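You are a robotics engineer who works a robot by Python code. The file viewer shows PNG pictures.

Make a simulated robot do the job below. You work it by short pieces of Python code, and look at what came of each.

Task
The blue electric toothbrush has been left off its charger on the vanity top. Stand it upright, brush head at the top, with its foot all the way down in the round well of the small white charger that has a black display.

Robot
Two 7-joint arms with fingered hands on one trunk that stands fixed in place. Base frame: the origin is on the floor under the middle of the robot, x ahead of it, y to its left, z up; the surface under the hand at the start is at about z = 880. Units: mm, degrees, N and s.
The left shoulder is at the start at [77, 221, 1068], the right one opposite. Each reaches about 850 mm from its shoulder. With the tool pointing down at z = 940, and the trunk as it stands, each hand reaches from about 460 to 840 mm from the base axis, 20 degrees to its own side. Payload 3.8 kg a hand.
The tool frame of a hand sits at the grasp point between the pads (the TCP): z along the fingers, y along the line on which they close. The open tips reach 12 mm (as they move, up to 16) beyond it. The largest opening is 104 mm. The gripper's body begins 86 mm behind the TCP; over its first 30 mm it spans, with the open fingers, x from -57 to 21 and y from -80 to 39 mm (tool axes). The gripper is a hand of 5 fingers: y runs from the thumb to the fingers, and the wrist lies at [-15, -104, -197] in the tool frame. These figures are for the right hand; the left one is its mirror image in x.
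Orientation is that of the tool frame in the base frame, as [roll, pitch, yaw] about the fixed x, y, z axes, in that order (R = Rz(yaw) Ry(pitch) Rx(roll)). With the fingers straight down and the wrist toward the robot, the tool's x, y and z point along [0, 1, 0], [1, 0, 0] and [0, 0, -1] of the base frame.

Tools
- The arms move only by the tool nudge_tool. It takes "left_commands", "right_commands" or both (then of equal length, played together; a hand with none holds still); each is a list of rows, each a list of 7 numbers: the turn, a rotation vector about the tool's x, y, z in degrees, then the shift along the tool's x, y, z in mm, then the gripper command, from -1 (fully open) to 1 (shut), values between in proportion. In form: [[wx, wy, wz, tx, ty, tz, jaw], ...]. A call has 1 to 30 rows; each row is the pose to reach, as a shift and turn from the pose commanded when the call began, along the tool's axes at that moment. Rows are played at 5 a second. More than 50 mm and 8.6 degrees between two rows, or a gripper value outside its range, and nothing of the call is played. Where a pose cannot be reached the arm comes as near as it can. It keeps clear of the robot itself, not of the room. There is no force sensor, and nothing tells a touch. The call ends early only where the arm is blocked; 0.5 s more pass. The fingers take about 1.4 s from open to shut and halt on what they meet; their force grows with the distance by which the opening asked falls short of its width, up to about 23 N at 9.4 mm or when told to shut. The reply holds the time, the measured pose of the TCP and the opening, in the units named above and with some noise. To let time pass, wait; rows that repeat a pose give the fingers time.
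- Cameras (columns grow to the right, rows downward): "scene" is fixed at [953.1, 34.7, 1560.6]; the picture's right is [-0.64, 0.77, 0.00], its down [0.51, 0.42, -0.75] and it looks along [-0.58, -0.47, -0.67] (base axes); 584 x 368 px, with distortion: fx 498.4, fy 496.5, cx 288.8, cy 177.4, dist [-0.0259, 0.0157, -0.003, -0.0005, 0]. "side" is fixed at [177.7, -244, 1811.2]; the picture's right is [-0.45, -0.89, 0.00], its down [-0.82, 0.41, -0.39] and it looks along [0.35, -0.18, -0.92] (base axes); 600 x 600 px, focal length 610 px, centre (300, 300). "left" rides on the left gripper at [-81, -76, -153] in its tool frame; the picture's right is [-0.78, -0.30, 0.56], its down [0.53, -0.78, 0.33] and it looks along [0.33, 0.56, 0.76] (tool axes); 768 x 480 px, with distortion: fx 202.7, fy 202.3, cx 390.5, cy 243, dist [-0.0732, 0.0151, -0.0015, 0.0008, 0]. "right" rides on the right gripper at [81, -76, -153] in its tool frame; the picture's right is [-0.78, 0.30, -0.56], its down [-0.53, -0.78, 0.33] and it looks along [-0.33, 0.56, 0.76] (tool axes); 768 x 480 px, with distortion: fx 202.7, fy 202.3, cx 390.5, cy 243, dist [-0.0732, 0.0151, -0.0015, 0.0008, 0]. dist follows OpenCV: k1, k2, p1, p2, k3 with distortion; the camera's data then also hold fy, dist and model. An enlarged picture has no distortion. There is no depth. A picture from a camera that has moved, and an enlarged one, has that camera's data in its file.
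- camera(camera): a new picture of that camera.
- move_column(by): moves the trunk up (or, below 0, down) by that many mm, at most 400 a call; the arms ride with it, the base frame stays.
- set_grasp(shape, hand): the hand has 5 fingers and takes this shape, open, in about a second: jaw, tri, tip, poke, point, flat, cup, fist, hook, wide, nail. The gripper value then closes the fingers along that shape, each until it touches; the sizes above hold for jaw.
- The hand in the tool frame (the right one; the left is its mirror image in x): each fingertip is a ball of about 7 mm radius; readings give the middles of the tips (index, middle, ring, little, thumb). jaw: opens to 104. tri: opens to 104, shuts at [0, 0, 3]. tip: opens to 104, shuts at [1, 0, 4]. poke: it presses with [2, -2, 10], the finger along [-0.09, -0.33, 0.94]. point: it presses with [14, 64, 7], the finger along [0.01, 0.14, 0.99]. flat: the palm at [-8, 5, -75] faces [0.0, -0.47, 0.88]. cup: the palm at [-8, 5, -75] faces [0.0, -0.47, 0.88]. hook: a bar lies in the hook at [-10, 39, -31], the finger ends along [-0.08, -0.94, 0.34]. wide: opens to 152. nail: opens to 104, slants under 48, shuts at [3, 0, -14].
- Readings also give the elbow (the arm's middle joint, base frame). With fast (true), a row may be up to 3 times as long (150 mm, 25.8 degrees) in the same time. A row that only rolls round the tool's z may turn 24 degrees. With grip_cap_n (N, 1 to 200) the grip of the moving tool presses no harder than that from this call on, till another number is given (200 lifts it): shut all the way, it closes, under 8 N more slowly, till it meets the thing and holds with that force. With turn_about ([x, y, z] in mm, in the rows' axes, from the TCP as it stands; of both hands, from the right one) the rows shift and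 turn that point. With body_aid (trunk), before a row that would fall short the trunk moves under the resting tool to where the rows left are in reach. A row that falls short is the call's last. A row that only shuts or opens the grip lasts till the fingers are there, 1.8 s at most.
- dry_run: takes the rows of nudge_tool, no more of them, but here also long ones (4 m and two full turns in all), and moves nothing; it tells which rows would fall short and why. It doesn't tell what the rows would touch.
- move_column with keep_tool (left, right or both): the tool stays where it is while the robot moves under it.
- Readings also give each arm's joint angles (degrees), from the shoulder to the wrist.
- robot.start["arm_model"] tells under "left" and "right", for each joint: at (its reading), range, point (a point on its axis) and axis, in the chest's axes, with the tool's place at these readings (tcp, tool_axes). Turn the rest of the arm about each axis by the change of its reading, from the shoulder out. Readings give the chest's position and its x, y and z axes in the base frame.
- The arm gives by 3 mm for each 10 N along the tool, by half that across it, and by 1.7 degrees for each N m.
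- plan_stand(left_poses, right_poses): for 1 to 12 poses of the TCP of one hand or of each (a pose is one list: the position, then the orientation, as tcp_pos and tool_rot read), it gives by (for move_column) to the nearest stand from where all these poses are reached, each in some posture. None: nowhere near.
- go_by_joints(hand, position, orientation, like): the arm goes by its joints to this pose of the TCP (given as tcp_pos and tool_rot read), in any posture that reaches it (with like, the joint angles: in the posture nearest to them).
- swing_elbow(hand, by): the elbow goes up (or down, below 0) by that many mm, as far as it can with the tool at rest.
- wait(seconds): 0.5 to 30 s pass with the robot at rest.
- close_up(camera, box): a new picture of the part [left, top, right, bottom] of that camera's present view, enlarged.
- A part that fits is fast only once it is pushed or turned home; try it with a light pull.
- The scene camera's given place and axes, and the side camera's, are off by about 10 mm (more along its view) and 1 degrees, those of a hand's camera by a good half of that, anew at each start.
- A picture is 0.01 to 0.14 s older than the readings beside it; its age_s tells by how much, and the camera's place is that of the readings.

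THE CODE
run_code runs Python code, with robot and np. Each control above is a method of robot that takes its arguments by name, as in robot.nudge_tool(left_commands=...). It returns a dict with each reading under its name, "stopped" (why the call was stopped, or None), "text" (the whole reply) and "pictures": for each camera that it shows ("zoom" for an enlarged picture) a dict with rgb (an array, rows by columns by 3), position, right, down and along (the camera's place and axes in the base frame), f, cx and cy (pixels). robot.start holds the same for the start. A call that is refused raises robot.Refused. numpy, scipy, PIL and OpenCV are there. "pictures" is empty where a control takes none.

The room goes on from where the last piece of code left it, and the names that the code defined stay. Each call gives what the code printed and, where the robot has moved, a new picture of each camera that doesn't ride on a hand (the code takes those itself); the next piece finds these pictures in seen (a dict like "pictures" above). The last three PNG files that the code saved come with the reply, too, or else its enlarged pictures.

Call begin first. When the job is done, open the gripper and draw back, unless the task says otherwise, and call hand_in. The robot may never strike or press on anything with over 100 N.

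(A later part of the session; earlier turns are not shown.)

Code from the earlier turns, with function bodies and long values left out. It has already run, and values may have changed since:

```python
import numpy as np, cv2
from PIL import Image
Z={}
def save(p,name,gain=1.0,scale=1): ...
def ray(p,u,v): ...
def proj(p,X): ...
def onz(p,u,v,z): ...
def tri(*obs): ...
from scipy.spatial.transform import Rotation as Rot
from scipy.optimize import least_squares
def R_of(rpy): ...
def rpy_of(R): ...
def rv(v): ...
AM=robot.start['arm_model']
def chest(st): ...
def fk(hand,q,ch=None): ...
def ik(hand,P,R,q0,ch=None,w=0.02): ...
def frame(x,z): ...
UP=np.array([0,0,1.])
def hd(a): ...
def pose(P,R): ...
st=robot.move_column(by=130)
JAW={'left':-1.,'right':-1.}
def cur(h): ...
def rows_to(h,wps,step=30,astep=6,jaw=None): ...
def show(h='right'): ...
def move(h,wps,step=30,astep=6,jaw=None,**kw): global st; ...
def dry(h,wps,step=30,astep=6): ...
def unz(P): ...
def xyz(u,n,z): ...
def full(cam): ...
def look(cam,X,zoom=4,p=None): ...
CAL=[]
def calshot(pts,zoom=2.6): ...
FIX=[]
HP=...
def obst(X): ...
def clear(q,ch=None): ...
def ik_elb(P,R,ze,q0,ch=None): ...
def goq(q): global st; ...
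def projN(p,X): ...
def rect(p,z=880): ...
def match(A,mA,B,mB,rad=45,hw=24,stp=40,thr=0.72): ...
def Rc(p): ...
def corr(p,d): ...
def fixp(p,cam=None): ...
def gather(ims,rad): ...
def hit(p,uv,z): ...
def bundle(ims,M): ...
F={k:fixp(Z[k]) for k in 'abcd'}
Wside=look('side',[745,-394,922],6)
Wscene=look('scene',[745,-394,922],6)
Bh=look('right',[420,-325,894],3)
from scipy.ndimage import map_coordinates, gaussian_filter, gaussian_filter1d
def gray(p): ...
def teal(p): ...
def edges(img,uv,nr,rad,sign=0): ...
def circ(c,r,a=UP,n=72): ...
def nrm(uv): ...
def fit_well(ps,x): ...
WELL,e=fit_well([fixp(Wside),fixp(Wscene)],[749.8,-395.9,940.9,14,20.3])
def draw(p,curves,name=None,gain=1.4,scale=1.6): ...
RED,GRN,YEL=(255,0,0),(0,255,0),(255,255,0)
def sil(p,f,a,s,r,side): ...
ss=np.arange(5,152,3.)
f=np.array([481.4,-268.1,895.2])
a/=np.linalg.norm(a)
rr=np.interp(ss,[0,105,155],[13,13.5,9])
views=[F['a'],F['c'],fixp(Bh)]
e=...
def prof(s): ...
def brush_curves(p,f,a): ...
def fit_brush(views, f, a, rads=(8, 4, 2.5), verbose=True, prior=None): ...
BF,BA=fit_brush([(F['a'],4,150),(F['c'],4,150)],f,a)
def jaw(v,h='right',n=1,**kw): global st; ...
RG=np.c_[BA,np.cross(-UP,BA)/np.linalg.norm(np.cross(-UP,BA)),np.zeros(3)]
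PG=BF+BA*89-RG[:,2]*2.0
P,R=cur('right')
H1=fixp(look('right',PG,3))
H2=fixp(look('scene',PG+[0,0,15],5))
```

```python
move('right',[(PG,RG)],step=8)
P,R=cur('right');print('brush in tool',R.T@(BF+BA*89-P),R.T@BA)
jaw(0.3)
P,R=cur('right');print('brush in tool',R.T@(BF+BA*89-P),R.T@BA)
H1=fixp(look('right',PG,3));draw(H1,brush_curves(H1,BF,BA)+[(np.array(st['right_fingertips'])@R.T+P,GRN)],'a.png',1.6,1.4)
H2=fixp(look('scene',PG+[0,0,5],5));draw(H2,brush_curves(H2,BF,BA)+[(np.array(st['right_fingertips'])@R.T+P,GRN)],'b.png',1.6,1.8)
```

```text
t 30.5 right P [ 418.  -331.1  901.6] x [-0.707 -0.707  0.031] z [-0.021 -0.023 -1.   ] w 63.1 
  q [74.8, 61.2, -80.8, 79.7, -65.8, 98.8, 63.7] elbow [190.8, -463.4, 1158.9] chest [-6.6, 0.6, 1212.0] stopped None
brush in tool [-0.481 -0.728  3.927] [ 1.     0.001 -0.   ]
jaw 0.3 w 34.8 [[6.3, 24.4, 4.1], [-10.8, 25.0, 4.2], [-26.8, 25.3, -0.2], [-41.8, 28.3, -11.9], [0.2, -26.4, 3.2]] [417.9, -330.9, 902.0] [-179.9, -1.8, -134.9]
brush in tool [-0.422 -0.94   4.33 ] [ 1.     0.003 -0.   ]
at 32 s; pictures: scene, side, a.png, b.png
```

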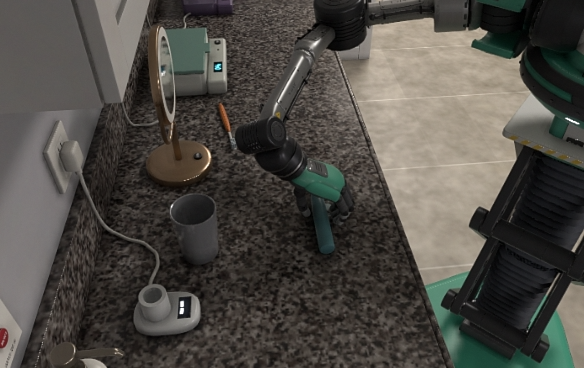

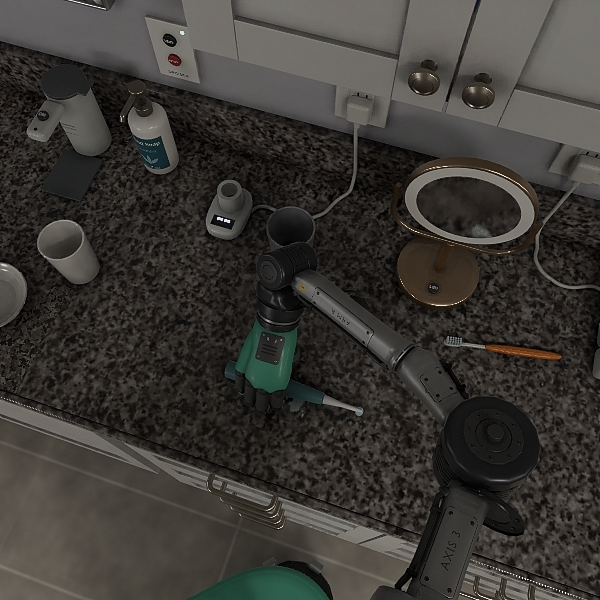

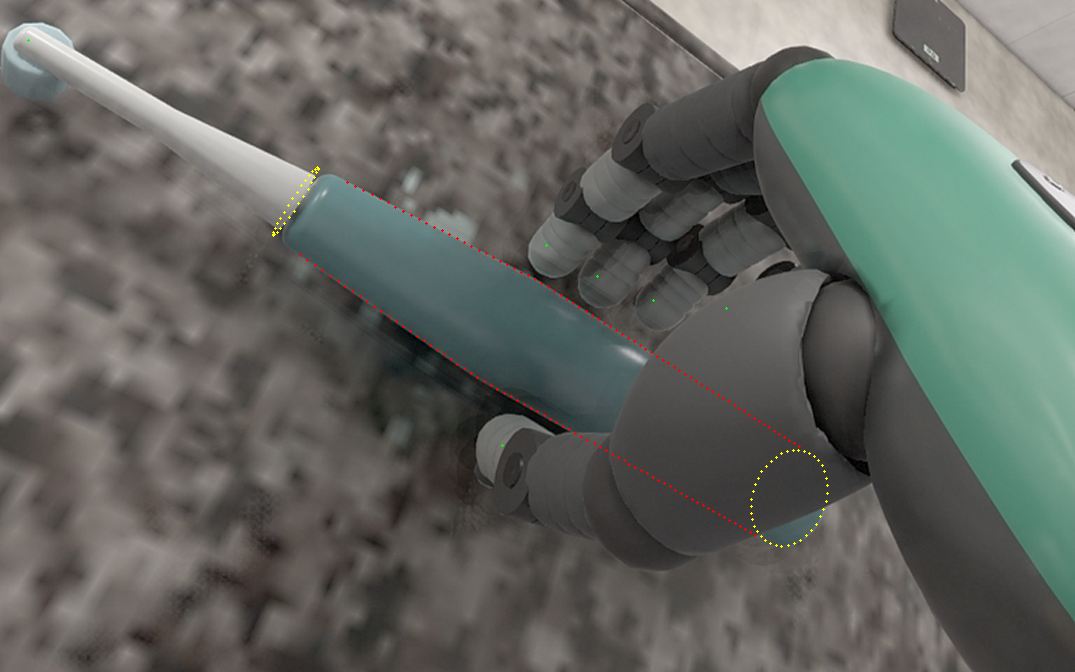

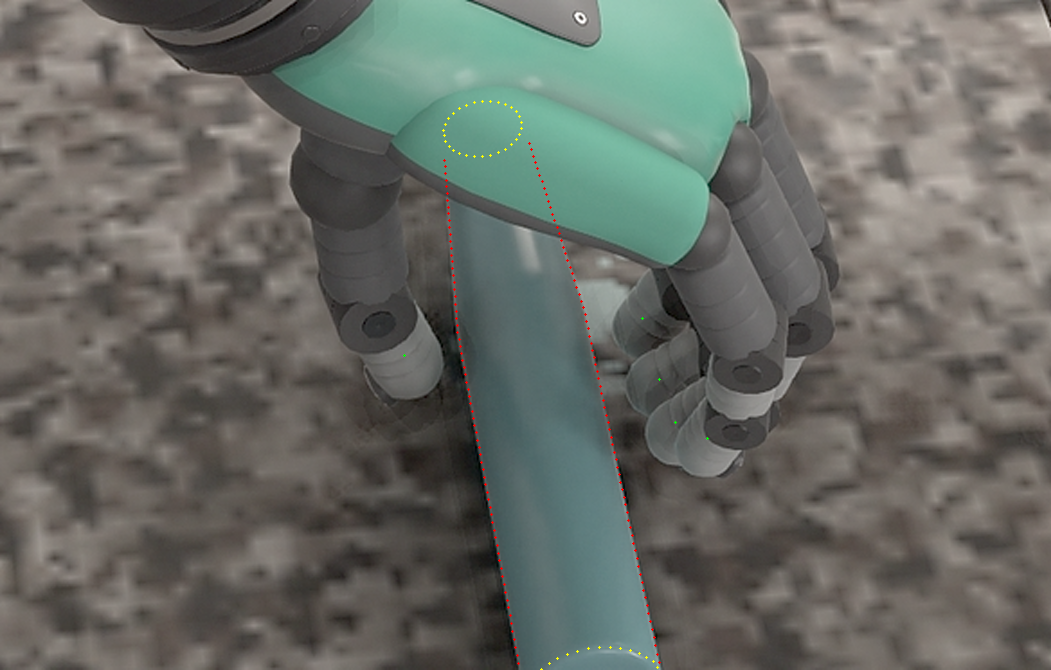

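```python
def rel(d,w=(0,0,0),n=1,h='right',hold=0,**kw):
    # d: shift in base axes, w: turn in base axes (about the TCP)
    global st
    P,R=cur(h);d=R.T@np.array(d,float);w=R.T@np.array(w,float)
    rows=[[float(x) for x in np.r_[w*k/n,d*k/n,JAW[h]]] for k in range(1,n+1)];rows+=[rows[-1]]*hold
    st=robot.nudge_tool(**{h+'_commands':rows},**kw);show(h)
P,R=cur('right')
rel(R@np.array([0,-0.5,3.2]),n=2,hold=1)
P,R=cur('right');print('brush in tool',R.T@(BF+BA*89-P),R.T@BA)
jaw(1,grip_cap_n=6)
jaw(1,n=2)
jaw(1,n=3,grip_cap_n=18)
P,R=cur('right')
H1=fixp(look('right',PG,3));H2=fixp(look('scene',BF+BA*60,5));H3=fixp(look('side',BF+BA*100,4))
f,a=fit_brush([(H1,85,150),(H2,4,85),(H3,100,150)],BF,BA)
print('in tool: foot',R.T@(f-P),'axis',R.T@a)
draw(H1,brush_curves(H1,f,a)+[(np.array(st['right_fingertips'])@R.T+P,GRN)],'a.png',1.6,1.4)
draw(H2,brush_curves(H2,f,a)+[(np.array(st['right_fingertips'])@R.T+P,GRN)],'b.png',1.6,1.8)
```

```text
t 32.4 right P [ 419.  -331.   897.4] x [-0.706 -0.708  0.031] z [-0.021 -0.023 -1.   ] w 34.3 
  q [74.6, 60.9, -80.8, 79.2, -66.0, 98.6, 63.3] elbow [190.7, -463.0, 1156.5] chest [-6.7, 0.7, 1212.0] stopped None
brush in tool [ 0.428 -0.099 -0.247] [ 1.     0.003 -0.   ]
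jaw 1 w 20.0 [[5.4, 16.8, 4.1], [-10.7, 17.4, 3.8], [-28.0, 17.1, -0.7], [-42.9, 12.8, -11.8], [1.0, -18.9, 2.9]] [419.0, -331.1, 897.1] [-179.9, -1.8, -134.9]
jaw 1 w 19.7 [[5.4, 16.8, 4.1], [-10.7, 17.4, 3.8], [-28.0, 17.1, -0.7], [-42.9, 12.8, -11.8], [-0.7, -18.9, 3.6]] [419.0, -331.1, 897.1] [-179.9, -1.8, -134.9]
jaw 1 w 17.7 [[7.4, 17.0, 4.0], [-10.7, 17.4, 3.8], [-26.5, 16.7, 0.1], [-43.4, 11.6, -11.6], [0.9, -16.6, 2.5]] [419.3, -331.6, 896.9] [-179.9, -1.8, -134.9]
foot [ 486.134 -273.882  894.94 ] axis [-0.7583, -0.6493, 0.0577] n [73, 115, 67] med px [0.2, 0.24, 0.21]
in tool: foot [-88.078  -6.601  -0.796] axis [ 0.997  0.079 -0.027]
at 36 s; pictures: scene, side, a.png, b.png
```

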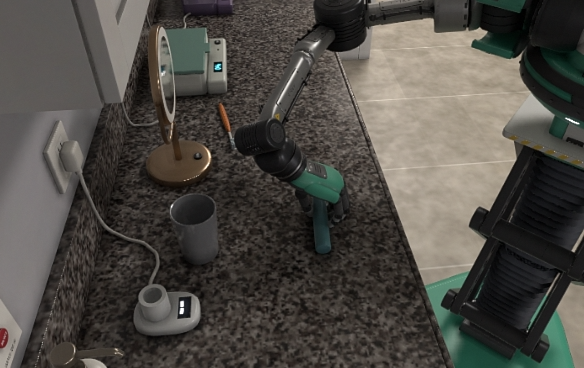

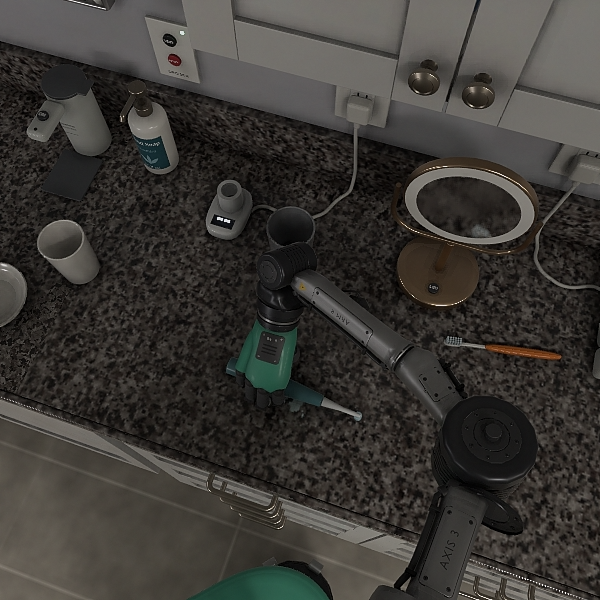

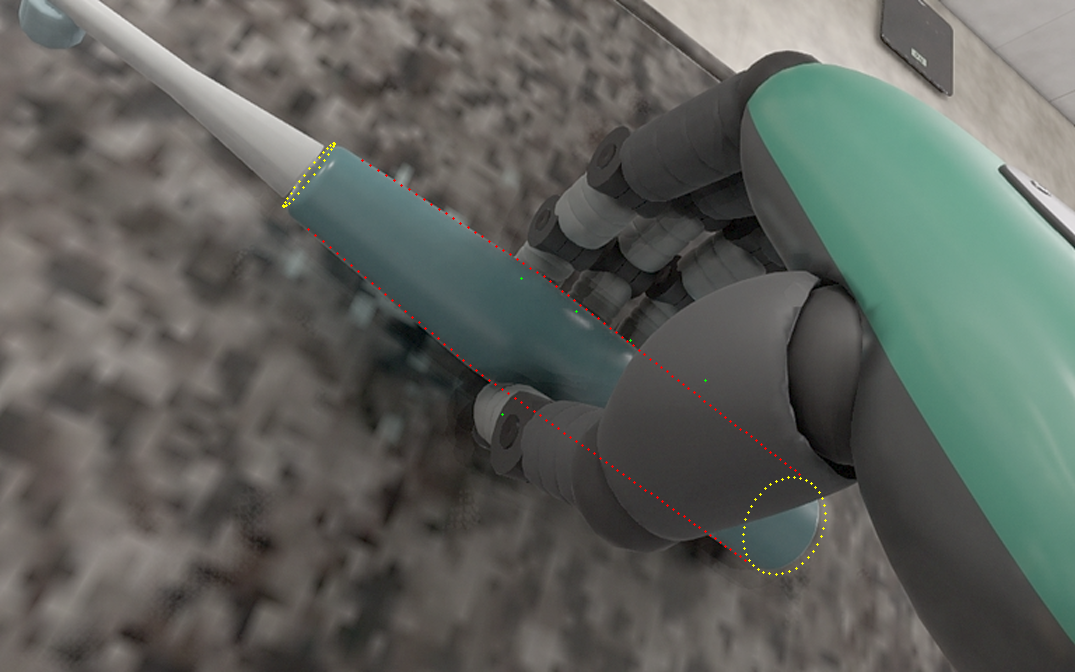

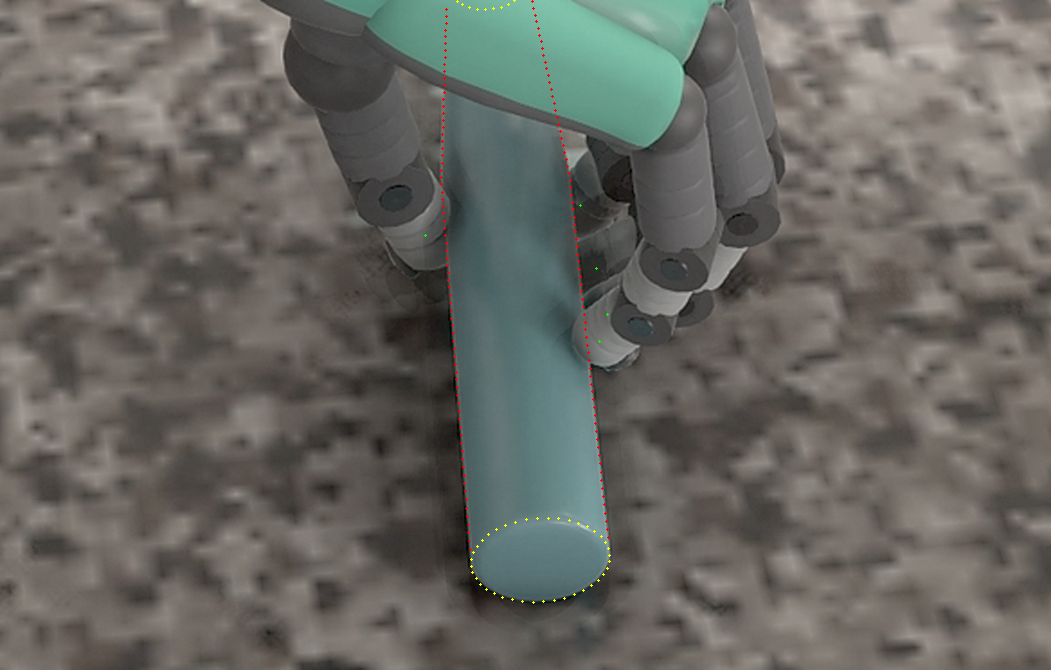

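```python
def inhand(f,a,tag=''):
    global HF,HA
    P,R=cur('right');HF,HA=R.T@(f-P),R.T@a;print(tag,'in tool: foot',HF,'axis',HA.round(4).tolist())
def pred():
    P,R=cur('right');return P+R@HF,R@HA
inhand(f,a)
rel([0,0,25],n=6,hold=2)
print(st['right_fingertips'])
f,a=pred();P,R=cur('right')
H1=fixp(look('right',P,3));H2=fixp(look('scene',f+a*60,5));H3=fixp(look('side',f+a*100,4))
f,a=fit_brush([(H1,85,150),(H2,4,85),(H3,100,150)],f,a,rads=(20,8,4,2.5));inhand(f,a)
draw(H1,brush_curves(H1,f,a),'a.png',1.6,1.4)
draw(H2,brush_curves(H2,f,a),'b.png',1.6,1.8)
```

```text
in tool: foot [-88.078  -6.601  -0.796] axis [0.9965, 0.0787, -0.0266]
t 37.5 right P [ 418.2 -331.3  924.2] x [-0.705 -0.708  0.033] z [-0.022 -0.025 -0.999] w 17.8 
  q [76.6, 62.2, -79.5, 81.2, -65.0, 101.2, 65.5] elbow [189.2, -466.7, 1162.9] chest [-6.6, 0.6, 1212.0] stopped None
[[7.4, 17.0, 4.0], [-10.7, 17.4, 3.8], [-26.5, 16.7, 0.1], [-43.4, 11.6, -11.6], [0.9, -16.6, 2.5]]
foot [ 481.765 -273.904  916.889] axis [-0.7385, -0.6691, 0.083] n [78, 107, 68] med px [0.25, 0.25, 0.25]
 in tool: foot [-85.72   -4.503   4.48 ] axis [0.9975, 0.0507, -0.0501]
at 38 s; pictures: scene, side, a.png, b.png
```

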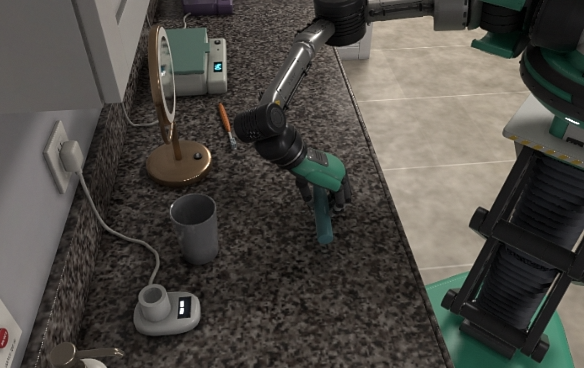

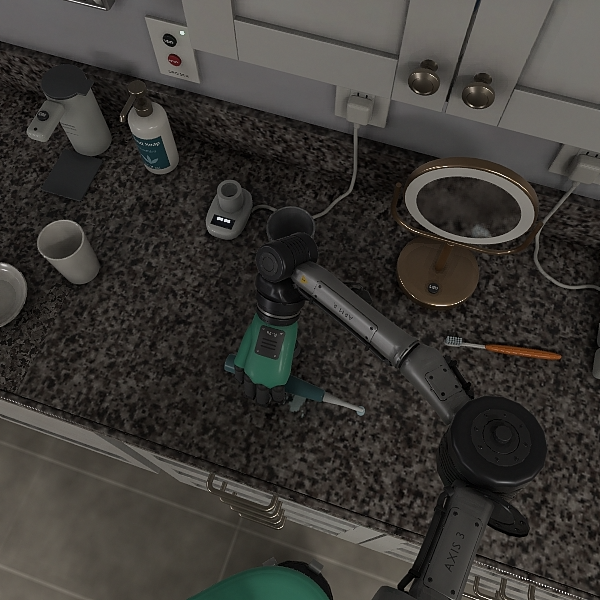

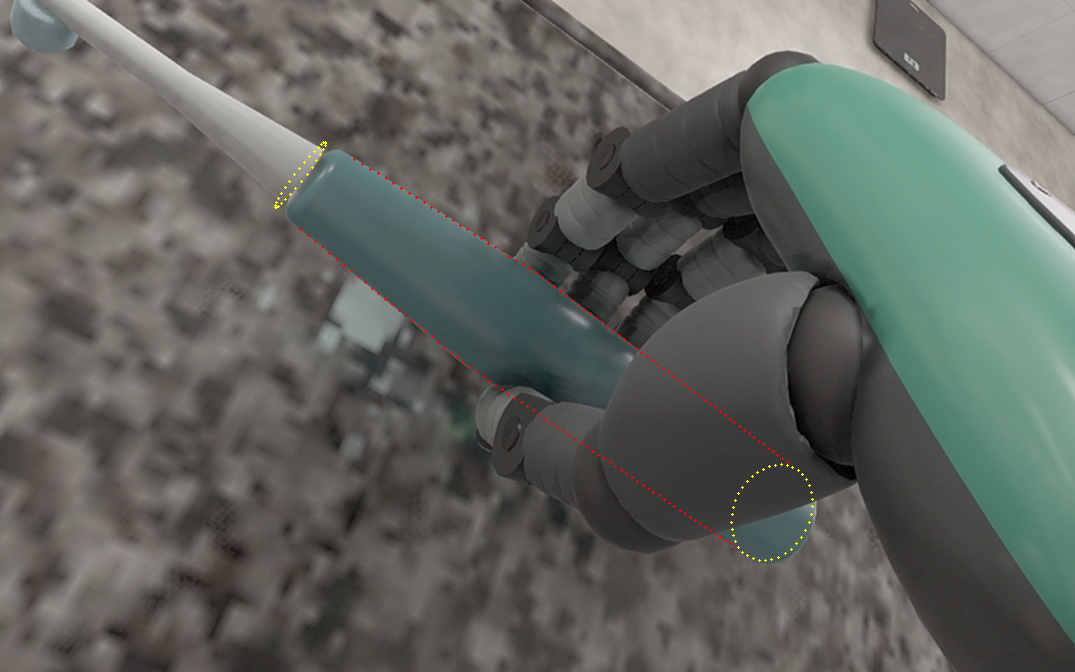

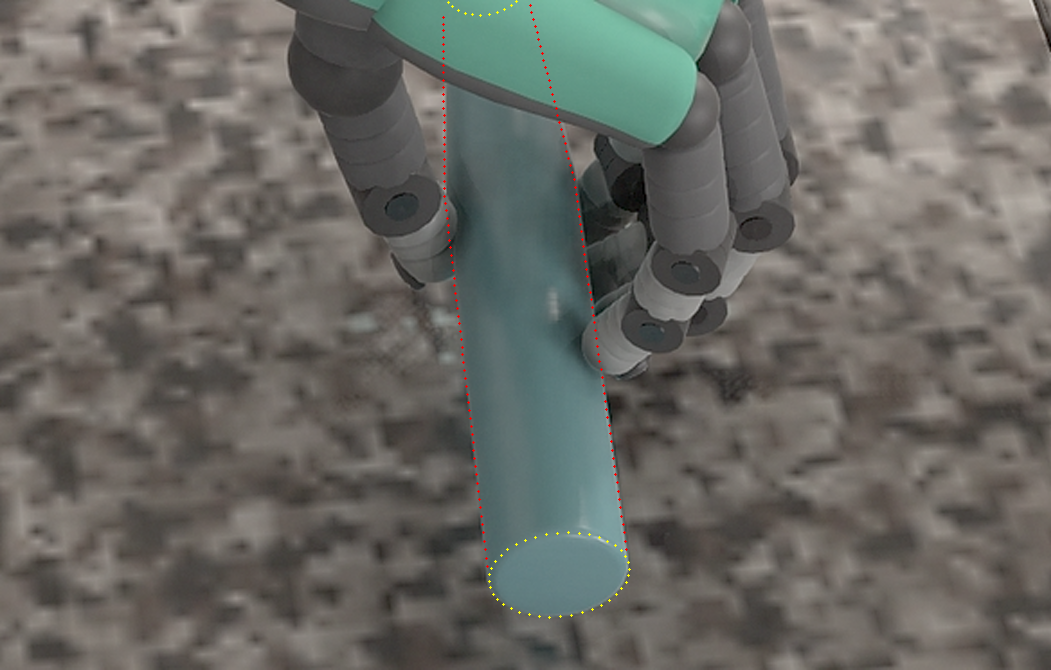

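```python
rel([10,10,55],n=8,hold=1)
HP=np.vstack([HP[:10],[[-90,0,0],[130,0,0]]])
P1,R1=cur('right')
RE=frame(UP,hd(-30))
w=Rot.from_matrix(RE@R1.T).as_rotvec(degrees=True);print(w,np.linalg.norm(w))
PE=np.array([620,-260,1070.])
def pathpose(s):
    P=P1+(PE-P1)*s+np.array([0,50,20])*np.sin(np.pi*s)
    return P,rv(w*s)@R1
q=np.array(st['right_joint angles'])
for s in np.linspace(0,1,11):
    P,R=pathpose(s);q,e=ik_elb(P,R,1170-100*s,q);J=fk('right',q)[2]
    print(round(s,1),P.round(0),q.round(0),round(e,1),'wr',J[5].round(0),'elb',J[3].round(0),clear(q))
dry('right',[pathpose(s) for s in np.linspace(0,1,25)[1:]])
```

```text
t 39.5 right P [ 428.4 -320.3  979. ] x [-0.705 -0.708  0.033] z [-0.022 -0.025 -0.999] w 17.8 
  q [81.4, 60.7, -76.8, 81.1, -62.9, 106.8, 70.6] elbow [198.0, -459.7, 1180.3] chest [-6.7, 0.6, 1212.0] stopped None
[-98.164 -12.923  81.09 ] 127.97953438342675
0.0 [ 428. -320.  979.] [ 78.  60. -73.  81. -65. 108.  71.] 0.0 wr [ 517. -379. 1176.] elb [ 198. -460. 1170.] (84, 'hand0', 'counter')
0.1 [ 448. -299.  994.] [ 82.  52. -73.  81. -74. 114.  73.] 0.2 wr [ 537. -310. 1199.] elb [ 232. -433. 1173.] (92, 'hand0', 'counter')
0.2 [ 467. -279. 1009.] [ 94.  44. -88.  79. -75. 114.  72.] 0.8 wr [ 549. -243. 1213.] elb [ 262. -404. 1207.] (99, 'hand10', 'counter')
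0.3 [ 486. -262. 1022.] [ 102.   36. -100.   77.  -77.  114.   69.] 1.2 wr [ 555. -180. 1218.] elb [ 285. -368. 1238.] (100, 'hand10', 'counter')
0.4 [ 505. -249. 1034.] [ 108.   27. -110.   74.  -79.  114.   65.] 1.5 wr [ 556. -126. 1214.] elb [ 300. -329. 1261.] (100, 'hand10', 'counter')
0.5 [ 524. -240. 1044.] [ 111.   20. -117.   72.  -83.  114.   61.] 1.6 wr [ 552.  -83. 1200.] elb [ 309. -293. 1275.] (99, 'hand10', 'counter')
0.6 [ 543. -237. 1053.] [ 112.   14. -123.   71.  -90.  114.   57.] 1.7 wr [ 544.  -53. 1179.] elb [ 314. -267. 1279.] (96, 'hand10', 'counter')
0.7 [ 563. -238. 1059.] [ 112.   11. -127.   72.  -98.  114.   53.] 1.8 wr [ 534.  -37. 1152.] elb [ 317. -251. 1277.] (94, 'hand10', 'counter')
0.8 [ 582. -243. 1064.] [ 110.   10. -130.   74. -109.  114.   50.] 2.0 wr [ 522.  -35. 1120.] elb [ 319. -247. 1269.] (92, 'hand10', 'counter')
0.9 [ 601. -251. 1067.] [ 108.   11. -132.   77. -123.  114.   46.] 2.1 wr [ 512.  -47. 1087.] elb [ 320. -254. 1258.] (92, 'hand10', 'counter')
1.0 [ 620. -260. 1070.] [ 105.   14. -133.   79. -140.  114.   41.] 2.5 wr [ 503.  -71. 1054.] elb [ 320. -272. 1240.] (94, 'hand10', 'counter')
every row is in reach
right fingertips at the last pose, as now bent (base frame): [[615.0, -278.0, 1076.0], [615.0, -278.0, 1058.0], [612.0, -277.0, 1042.0], [604.0, -266.0, 1026.0], [631.0, -248.0, 1070.0]]
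at 40 s; pictures: scene, side
```

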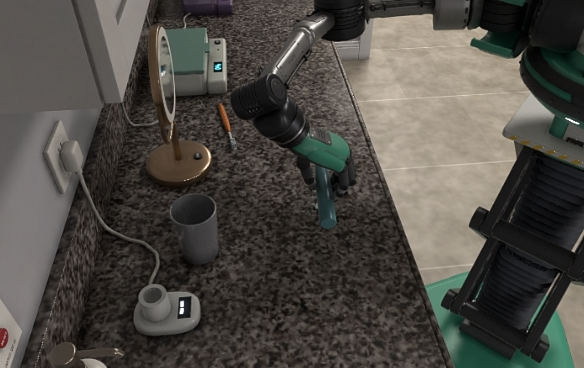

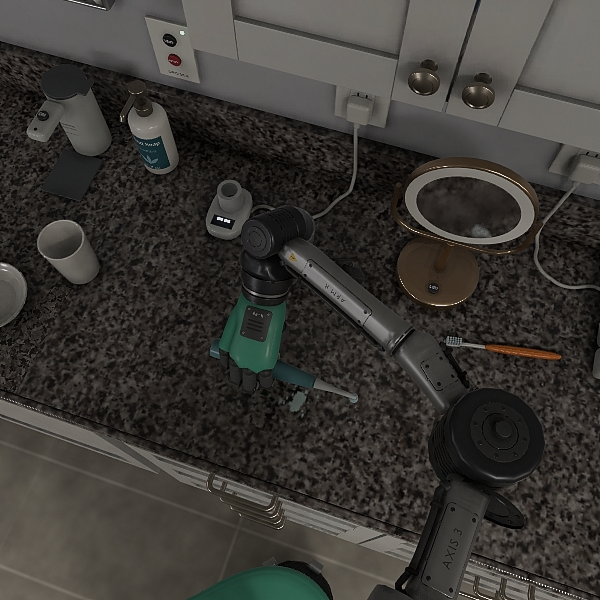

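```python
def chest_at(dz):
    s=dz/130;c=np.array([38.7,0,1077])*(1-s)+np.array([-7.6,0,1214.7])*s
    return c,rv([0,13.64*(1-s)+4.49*s,0])
for dz in (40,70):
  for psi in (-20,-30):
    for Pz in (990,1040):
      q=np.array([62,-8,10,64,87,64,-23.])
      for ze in (1000,1060):
        q,e=ik_elb(np.array([745,-394,Pz]),frame(UP,hd(psi)),ze,q,chest_at(dz));J=fk('right',q,chest_at(dz))[2]
        print(dz,psi,Pz,q.round(0),round(e,1),'wr',J[5].round(0),'elb',J[3].round(0),clear(q,chest_at(dz)))
qE,e=ik_elb(np.array([640,-300,1080.]),frame(UP,hd(-25)),1040,np.array([50,10,-10,95,95,60,-10.]));print(qE,e)
qc=np.array(st['right_joint angles'])
way=[qc,np.array([62,58,-55,102,-55,65,70.]),np.array([50,46,-38,108,-10,30,55.]),np.array([45,30,-25,105,55,30,20.]),qE]
PL=cur('left')[0]
for a_,b_ in zip(way[:-1],way[1:]):
    for s in (0.33,0.67,1):
        q=a_+(b_-a_)*s;P,R,J=fk('right',q)
        print(q.round(0),P.round(0),'x',R[:,0].round(2),'wrist',J[5].round(0),'elb',J[3].round(0),clear(q),round(np.linalg.norm(P-PL)))
    print()
```

```text
40 -20 990 [ 58. -22.  36.  67.  63.  37. -16.] 0.7 wr [ 596. -228.  975.] elb [ 284. -128.  943.] (13, 'hand5', 'cup')
40 -20 990 [ 59. -22.  36.  67.  62.  37. -16.] 1.5 wr [ 597. -228.  975.] elb [ 285. -128.  944.] (14, 'hand5', 'cup')
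40 -20 1040 [ 61. -22.  33.  71.  72.  38. -27.] 0.6 wr [ 596. -228. 1025.] elb [ 291. -127.  953.] (13, 'hand5', 'cup')
40 -20 1040 [ 61. -22.  33.  71.  71.  39. -27.] 1.3 wr [ 597. -228. 1025.] elb [ 292. -127.  954.] (13, 'hand5', 'cup')
40 -30 990 [ 67. -22.  43.  54.  47.  50.  -5.] 0.5 wr [ 627. -205.  975.] elb [ 306. -130.  974.] (15, 'hand10', 'counter')
40 -30 990 [ 67. -22.  44.  53.  46.  51.  -4.] 1.6 wr [ 628. -205.  975.] elb [ 308. -131.  977.] (15, 'hand10', 'counter')
40 -30 1040 [ 68. -22.  38.  58.  56.  51. -15.] 0.3 wr [ 627. -205. 1025.] elb [ 309. -128.  981.] (20, 'hand4', 'cup')
40 -30 1040 [ 68. -22.  38.  58.  55.  51. -14.] 1.3 wr [ 628. -205. 1025.] elb [ 310. -129.  983.] (21, 'hand4', 'cup')
70 -20 990 [ 59. -22.  44.  59.  48.  36.  -3.] 0.2 wr [ 596. -228.  975.] elb [ 281. -131.  985.] (13, 'hand5', 'cup')
70 -20 990 [ 60. -22.  44.  59.  47.  36.  -3.] 1.2 wr [ 597. -228.  975.] elb [ 282. -131.  986.] (13, 'hand5', 'cup')
70 -20 1040 [ 60. -22.  38.  65.  61.  37. -17.] 0.1 wr [ 596. -228. 1025.] elb [ 284. -129.  989.] (13, 'hand5', 'cup')
70 -20 1040 [ 60. -22.  38.  64.  61.  37. -17.] 1.0 wr [ 596. -228. 1025.] elb [ 285. -129.  990.] (13, 'hand5', 'cup')
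70 -30 990 [ 63. -15.  34.  43.  54.  56.   0.] 0.0 wr [ 626. -205.  975.] elb [ 301. -161. 1000.] (15, 'hand10', 'counter')
70 -30 990 [ 73. -22.  65.  42.  20.  51.  10.] 1.0 wr [ 628. -205.  975.] elb [ 311. -136. 1034.] (15, 'hand10', 'counter')
70 -30 1040 [ 63. -14.  26.  51.  66.  57. -11.] 0.0 wr [ 626. -205. 1025.] elb [ 301. -161. 1000.] (20, 'hand4', 'cup')
70 -30 1040 [ 70. -22.  48.  50.  42.  50.  -4.] 0.8 wr [ 627. -205. 1025.] elb [ 306. -132. 1027.] (20, 'hand4', 'cup')
[ 52.857  25.84  -53.87   83.137 139.349 104.351  -7.847] 1.1931565473281846e-12
[ 75.  60. -70.  88. -60.  93.  70.] [ 452. -243.  978.] x [-0.71 -0.67 -0.22] wrist [ 504. -340. 1173.] elb [ 197. -459. 1161.] (64, 'hand11', 'counter') 548
[ 68.  59. -62.  95. -58.  79.  70.] [ 469. -168.  998.] x [-0.69 -0.56 -0.46] wrist [ 486. -307. 1172.] elb [ 194. -457. 1145.] (52, 'hand11', 'counter') 476
[ 62.  58. -55. 102. -55.  65.  70.] [ 478. -107. 1035.] x [-0.65 -0.39 -0.65] wrist [ 464. -280. 1175.] elb [ 190. -455. 1129.] (65, 'hand11', 'counter') 407

[ 58.  54. -49. 104. -40.  53.  65.] [ 480.  -45. 1112.] x [-0.65 -0.11 -0.75] wrist [ 460. -258. 1180.] elb [ 197. -444. 1111.] (137, 'hand11', 'counter') 318
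[ 54.  50. -44. 106. -25.  42.  60.] [ 488.  -19. 1193.] x [-0.69  0.2  -0.69] wrist [ 453. -240. 1185.] elb [ 201. -431. 1093.] (148, 'elbow', 'counter') 270
[ 50.  46. -38. 108. -10.  30.  55.] [ 505.  -23. 1256.] x [-0.74  0.45 -0.5 ] wrist [ 446. -228. 1190.] elb [ 203. -418. 1074.] (129, 'elbow', 'counter') 273

[ 48.  41. -34. 107.  11.  30.  43.] [ 504.  -40. 1320.] x [-0.79  0.53 -0.3 ] wrist [ 450. -219. 1196.] elb [ 211. -398. 1058.] (113, 'elbow', 'counter') 297
[ 47.  35. -29. 106.  34.  30.  32.] [ 516.  -78. 1369.] x [-0.82  0.56 -0.05] wrist [ 454. -212. 1201.] elb [ 217. -377. 1043.] (98, 'elbow', 'counter') 350
[ 45.  30. -25. 105.  55.  30.  20.] [ 540. -126. 1395.] x [-0.83  0.51  0.21] wrist [ 458. -209. 1204.] elb [ 221. -356. 1029.] (84, 'elbow', 'counter') 408

[ 48.  29. -35.  98.  83.  55.  11.] [ 583. -186. 1360.] x [-0.8   0.33  0.5 ] wrist [ 481. -175. 1161.] elb [ 231. -346. 1032.] (87, 'elbow', 'counter') 467
[ 50.  27. -44.  90. 112.  80.   1.] [ 641. -255. 1243.] x [-0.52  0.17  0.84] wrist [ 497. -144. 1113.] elb [ 240. -336. 1036.] (91, 'elbow', 'counter') 541
[ 53.  26. -54.  83. 139. 104.  -8.] [ 640. -300. 1080.] x [ 0. -0.  1.] wrist [ 505. -122. 1065.] elb [ 248. -326. 1040.] (70, 'hand4', 'cup') 606
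at 40 s; pictures: none, as the robot has not moved
```

```python
def ik_ey(P,R,ye,q0,ch=None):
    lo,hi=np.array(AM['right']['range']).T
    def f(q):
        p,r,J=fk('right',q,ch)
        return np.r_[p-P,Rot.from_matrix(R.T@r).as_rotvec(degrees=True)*4,0.1*(J[3][1]-ye)]
    s=least_squares(f,np.clip(q0,lo+1.1,hi-1.1),bounds=(lo+1,hi-1),max_nfev=300)
    return s.x,np.linalg.norm(s.fun[:6])
qE,e=ik_ey(np.array([640,-270,1160.]),frame(UP,hd(-20)),-260,np.array([45,5,-5,95,95,75,-15.]));print(qE,e)
way=[qc,np.array([72,59,-65,93,-60,86,68.]),np.array([62,58,-55,104,-55,60,66.]),np.array([52,48,-40,104,-25,28,55.]),np.array([45,34,-28,100,25,18,25.]),np.array([42,20,-16,98,75,35,-5.]),qE]
ok=True
for a_,b_ in zip(way[:-1],way[1:]):
    for s in (0.5,1):
        q=a_+(b_-a_)*s;P,R,J=fk('right',q);c=clear(q);ok&=c[0]>40
        print(q.round(0),P.round(0),'x',R[:,0].round(2),'wrist',J[5].round(0),'elb',J[3].round(0),c,round(np.linalg.norm(P-PL)))
if ok:
    for q in way[1:3]:
        goq(q)
    f,a=pred();P,R=cur('right')
    H1=fixp(look('right',P,3));H2=fixp(look('scene',f+a*60,4));H3=fixp(look('side',f+a*100,4))
    draw(H1,brush_curves(H1,f,a),'a.png',1.6,1.4)
```

```text
[ 44.302  10.65  -29.644  91.318 119.777  91.305 -30.134] 2.4618142710734114e-13
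[ 77.  60. -71.  87. -61.  96.  69.] [ 448. -258.  980.] x [-0.68 -0.71 -0.18] wrist [ 507. -344. 1178.] elb [ 198. -459. 1166.] (71, 'hand11', 'counter') 559
[ 72.  59. -65.  93. -60.  86.  68.] [ 463. -197.  993.] x [-0.64 -0.66 -0.39] wrist [ 493. -314. 1181.] elb [ 198. -457. 1154.] (58, 'hand11', 'counter') 502
[ 67.  58. -60.  98. -58.  73.  67.] [ 476. -139. 1014.] x [-0.61 -0.53 -0.58] wrist [ 477. -291. 1179.] elb [ 194. -456. 1141.] (54, 'hand11', 'counter') 444
[ 62.  58. -55. 104. -55.  60.  66.] [ 486.  -92. 1048.] x [-0.57 -0.36 -0.73] wrist [ 458. -271. 1178.] elb [ 190. -455. 1129.] (67, 'hand11', 'counter') 389
[ 57.  53. -48. 104. -40.  44.  60.] [ 515.  -43. 1138.] x [-0.57  0.05 -0.82] wrist [ 460. -256. 1183.] elb [ 198. -440. 1107.] (149, 'hand11', 'counter') 317
[ 52.  48. -40. 104. -25.  28.  55.] [ 554.  -46. 1216.] x [-0.58  0.45 -0.68] wrist [ 461. -247. 1185.] elb [ 202. -425. 1084.] (139, 'elbow', 'counter') 318
[ 48.  41. -34. 102.   0.  23.  40.] [ 572.  -60. 1275.] x [-0.61  0.67 -0.43] wrist [ 469. -236. 1182.] elb [ 211. -399. 1059.] (114, 'elbow', 'counter') 338
[ 45.  34. -28. 100.  25.  18.  25.] [ 601.  -94. 1303.] x [-0.63  0.78 -0.09] wrist [ 476. -229. 1175.] elb [ 215. -372. 1036.] (91, 'elbow', 'counter') 385
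[ 44.  27. -22.  99.  50.  26.  10.] [ 595. -147. 1359.] x [-0.65  0.73  0.19] wrist [ 480. -223. 1183.] elb [ 221. -343. 1020.] (75, 'elbow', 'counter') 438
[ 42.  20. -16.  98.  75.  35.  -5.] [ 609. -231. 1371.] x [-0.61  0.6   0.52] wrist [ 484. -222. 1185.] elb [ 224. -313. 1006.] (61, 'elbow', 'counter') 520
[ 43.  15. -23.  95.  97.  63. -18.] [ 630. -275. 1301.] x [-0.44  0.34  0.83] wrist [ 492. -164. 1164.] elb [ 231. -287. 1003.] (58, 'elbow', 'counter') 556
[ 44.  11. -30.  91. 120.  91. -30.] [ 640. -270. 1160.] x [ 0. -0.  1.] wrist [ 490. -104. 1145.] elb [ 238. -260. 1002.] (58, 'elbow', 'counter') 562
t 40.8 right P [ 463.3 -197.   992.9] x [-0.639 -0.664 -0.388] z [ 0.276  0.272 -0.922] w 17.9 
  q [70.8, 58.6, -63.8, 93.0, -60.9, 86.3, 68.3] elbow [199.1, -457.3, 1153.3] chest [-7.4, -0.4, 1214.4] stopped None
t 42.0 right P [ 486.6  -93.  1051.3] x [-0.573 -0.361 -0.736] z [ 0.524  0.529 -0.667] w 17.9 
  q [62.8, 58.6, -56.0, 104.4, -54.6, 59.4, 65.9] elbow [191.0, -456.4, 1134.2] chest [-7.6, -0.3, 1214.4] stopped None
at 42 s; pictures: scene, side, a.png
```

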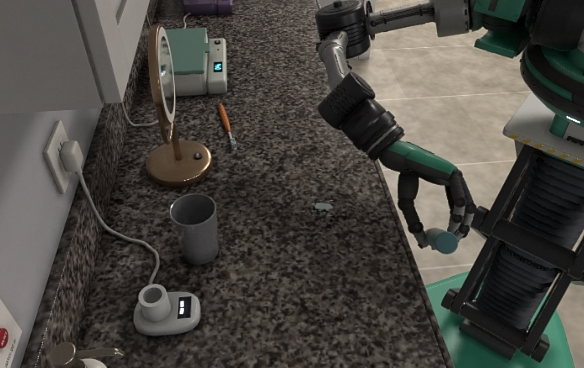

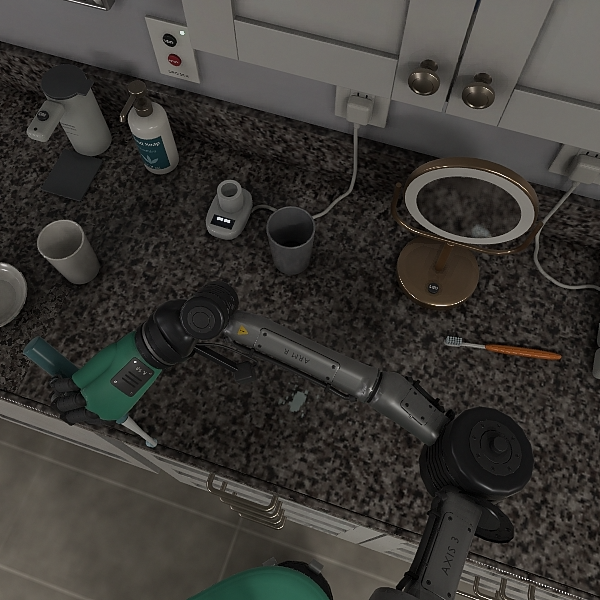

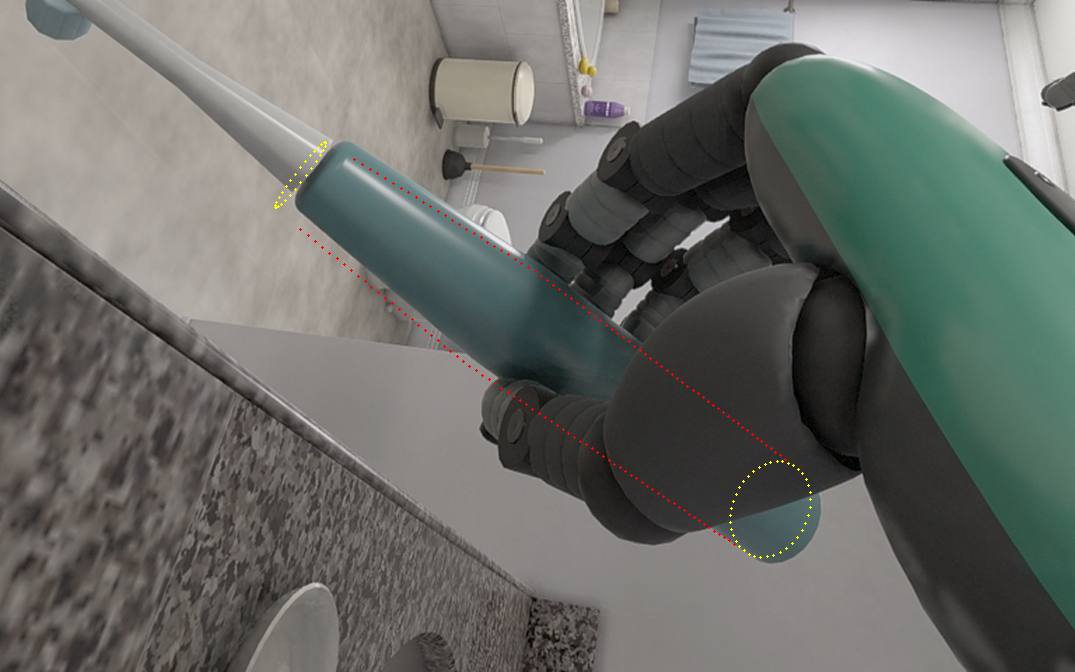

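```python
ms=[(c['tcp'][1].T@Rc(c),c['tcp'][1].T@(c['position']-c['tcp'][0])) for c in CAL]
Rm=Rot.from_matrix(np.array([m[0] for m in ms])).mean().as_matrix();tm=np.median([m[1] for m in ms],0);print(tm,Rm)
def tool_of(p): R=Rc(p)@Rm.T;return p['position']-R@tm,R
def handcheck(name='a.png'):
    p=full('right');P,R=tool_of(p);z=look('right',P+R@[15,0,0],2.6,p);P,R=tool_of(z);H=fixp(z)
    print('tool by cam',P,'reading',cur('right')[0],'w',st['right_grip_width'])
    draw(H,brush_curves(H,P+R@HF,R@HA),name,1.6,1.3);return H,P,R
handcheck('a.png')
for q in way[3:5]: goq(q)
handcheck('b.png');
```

```text
[  81.57   -76.357 -151.241] [[-0.776 -0.535 -0.334]
 [ 0.296 -0.777  0.556]
 [-0.557  0.333  0.761]]
tool by cam [ 485.509  -94.133 1052.198] reading [ 486.6  -93.  1051.3] w 17.9
t 43.4 right P [ 553.4  -46.8 1220.3] x [-0.575  0.45  -0.683] z [ 0.722  0.672 -0.165] w 17.9 
  q [52.2, 48.2, -40.1, 104.1, -24.6, 27.9, 55.0] elbow [200.9, -425.0, 1084.8] chest [-7.5, -0.1, 1214.2] stopped None
t 45.1 right P [ 600.1  -94.3 1306.4] x [-0.628  0.773 -0.087] z [0.763 0.634 0.128] w 18.2 
  q [44.8, 33.6, -27.3, 100.4, 23.3, 17.2, 26.5] elbow [216.8, -370.7, 1036.2] chest [-6.6, 0.5, 1213.4] stopped None
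tool by cam [ 599.664  -95.074 1305.08 ] reading [ 600.1  -94.3 1306.4] w 18.2
at 45 s; pictures: scene, side, a.png, b.png
```

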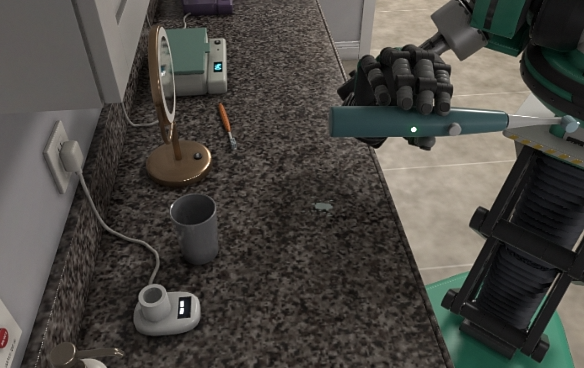

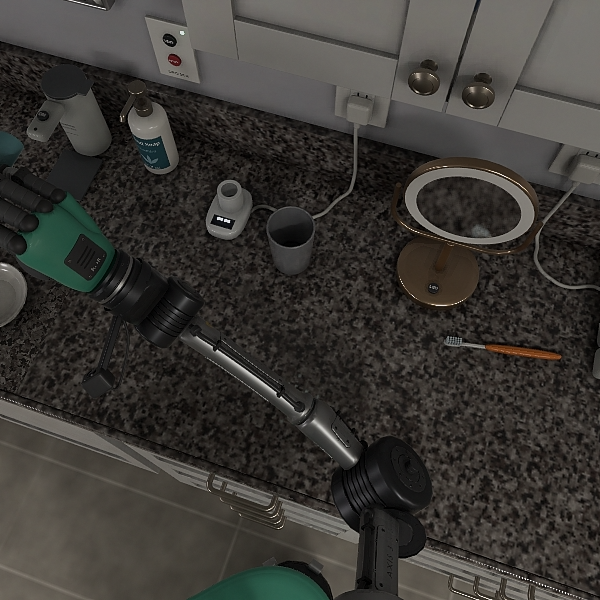

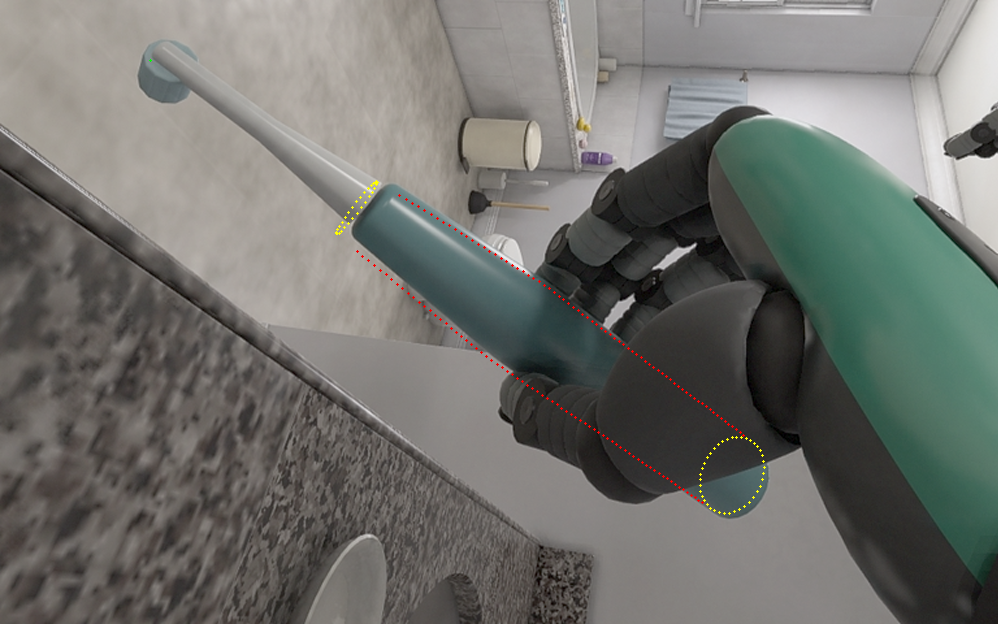

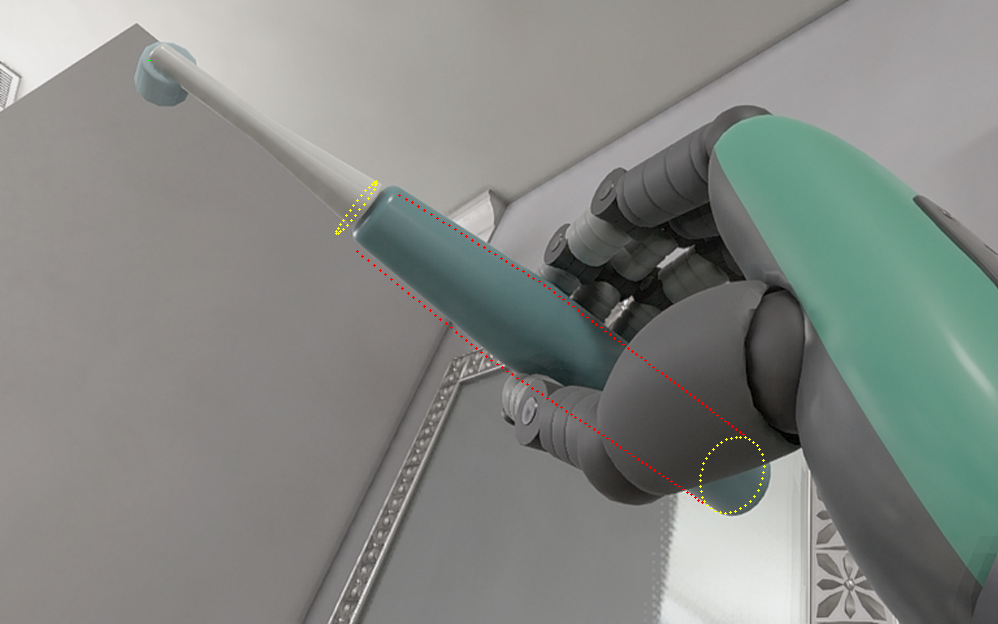

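```python
z1=robot.close_up(camera='scene',box=[325,70,584,180])['pictures']['zoom'];save(z1,'a.png',1.3,1.8)
z2=robot.close_up(camera='scene',box=[380,95,480,158])['pictures']['zoom'];save(z2,'b.png',1.3,1.8)
```

```text
at 45 s; pictures: a.png, b.png
```

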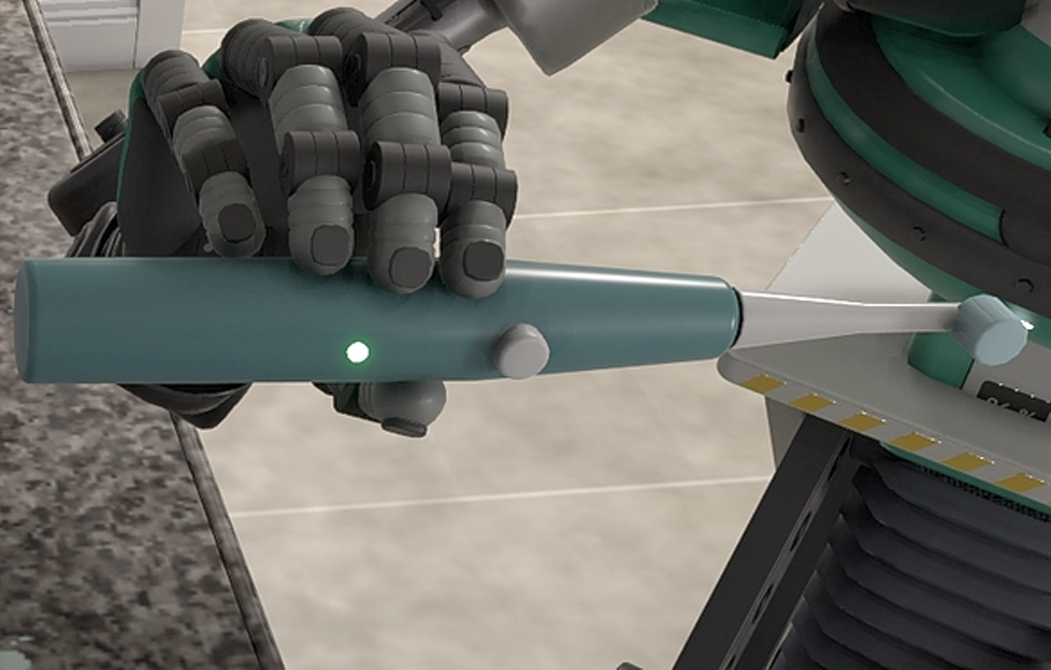

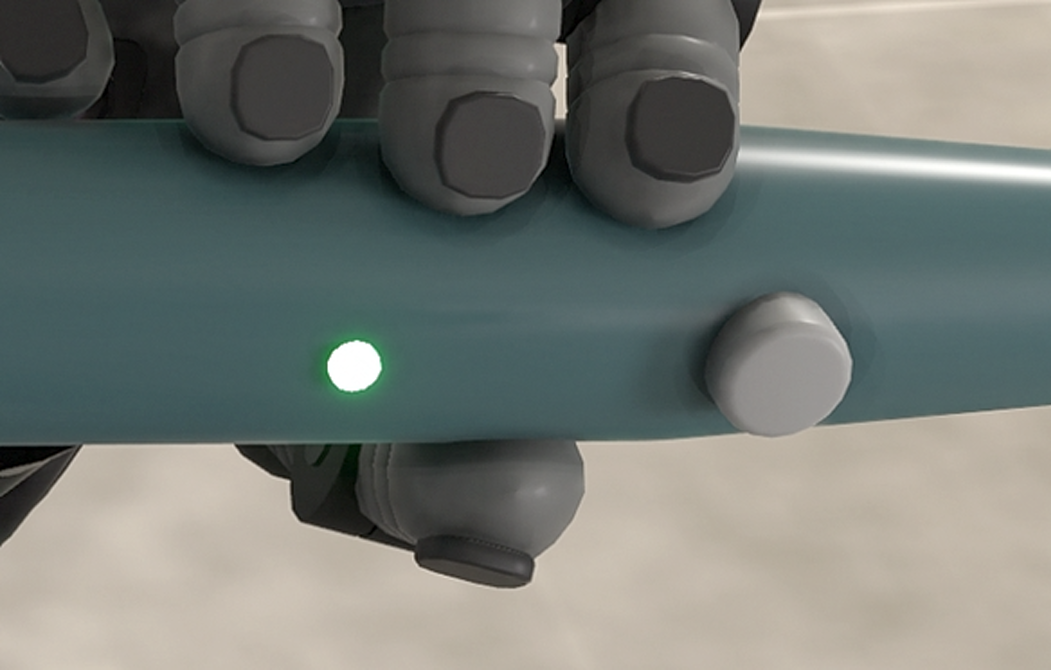

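```python
ims=[];ims2=[]
for k in range(4):
    st=robot.wait(seconds=0.5+0.13*k)
    z=robot.close_up(camera='scene',box=[486,95,584,157])['pictures']['zoom']['rgb'];ims.append(z[60:310,334:584])
    z=robot.close_up(camera='scene',box=[380,95,478,157])['pictures']['zoom']['rgb'];ims2.append(z[80:330,80:330])
Image.fromarray(np.vstack([np.hstack(ims),np.hstack(ims2)])).save('a.png')
LED=BF+BA*70;LEDv=LED.copy();LEDv[2]=881-(LED[2]-13.3-881)
tiles=[]
for c in CAL+FIX+[Z['a'],Z['c'],Bh]:
    p=fixp(c);(uv,),(d,)=projN(p,LEDv[None]);H,W=p['rgb'].shape[:2]
    if d>0 and 40<uv[0]<W-40 and 40<uv[1]<H-40:
        v=p['position']-LEDv;v-=BA*(v@BA);el=np.degrees(np.arcsin(v[2]/np.linalg.norm(v)))
        print(c['cam'],c.get('k'),round(el))
        t=p['rgb'][int(uv[1])-40:int(uv[1])+40,int(uv[0])-40:int(uv[0])+40];tiles.append(cv2.resize((255*(t/255.)**0.6).astype(np.uint8),(200,200)))
while len(tiles)%5: tiles.append(tiles[0]*0)
Image.fromarray(np.vstack([np.hstack(tiles[i:i+5]) for i in range(0,len(tiles),5)])).save('b.png')
```

```text
right 0 71
right 1 68
right 1 68
right 3 78
right 3 78
right 4 73
right 4 73
right 6 74
right 6 74
scene None 80
side None 76
side None 76
scene None 80
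right None 74
at 48 s; pictures: scene, side, a.png, b.png
```

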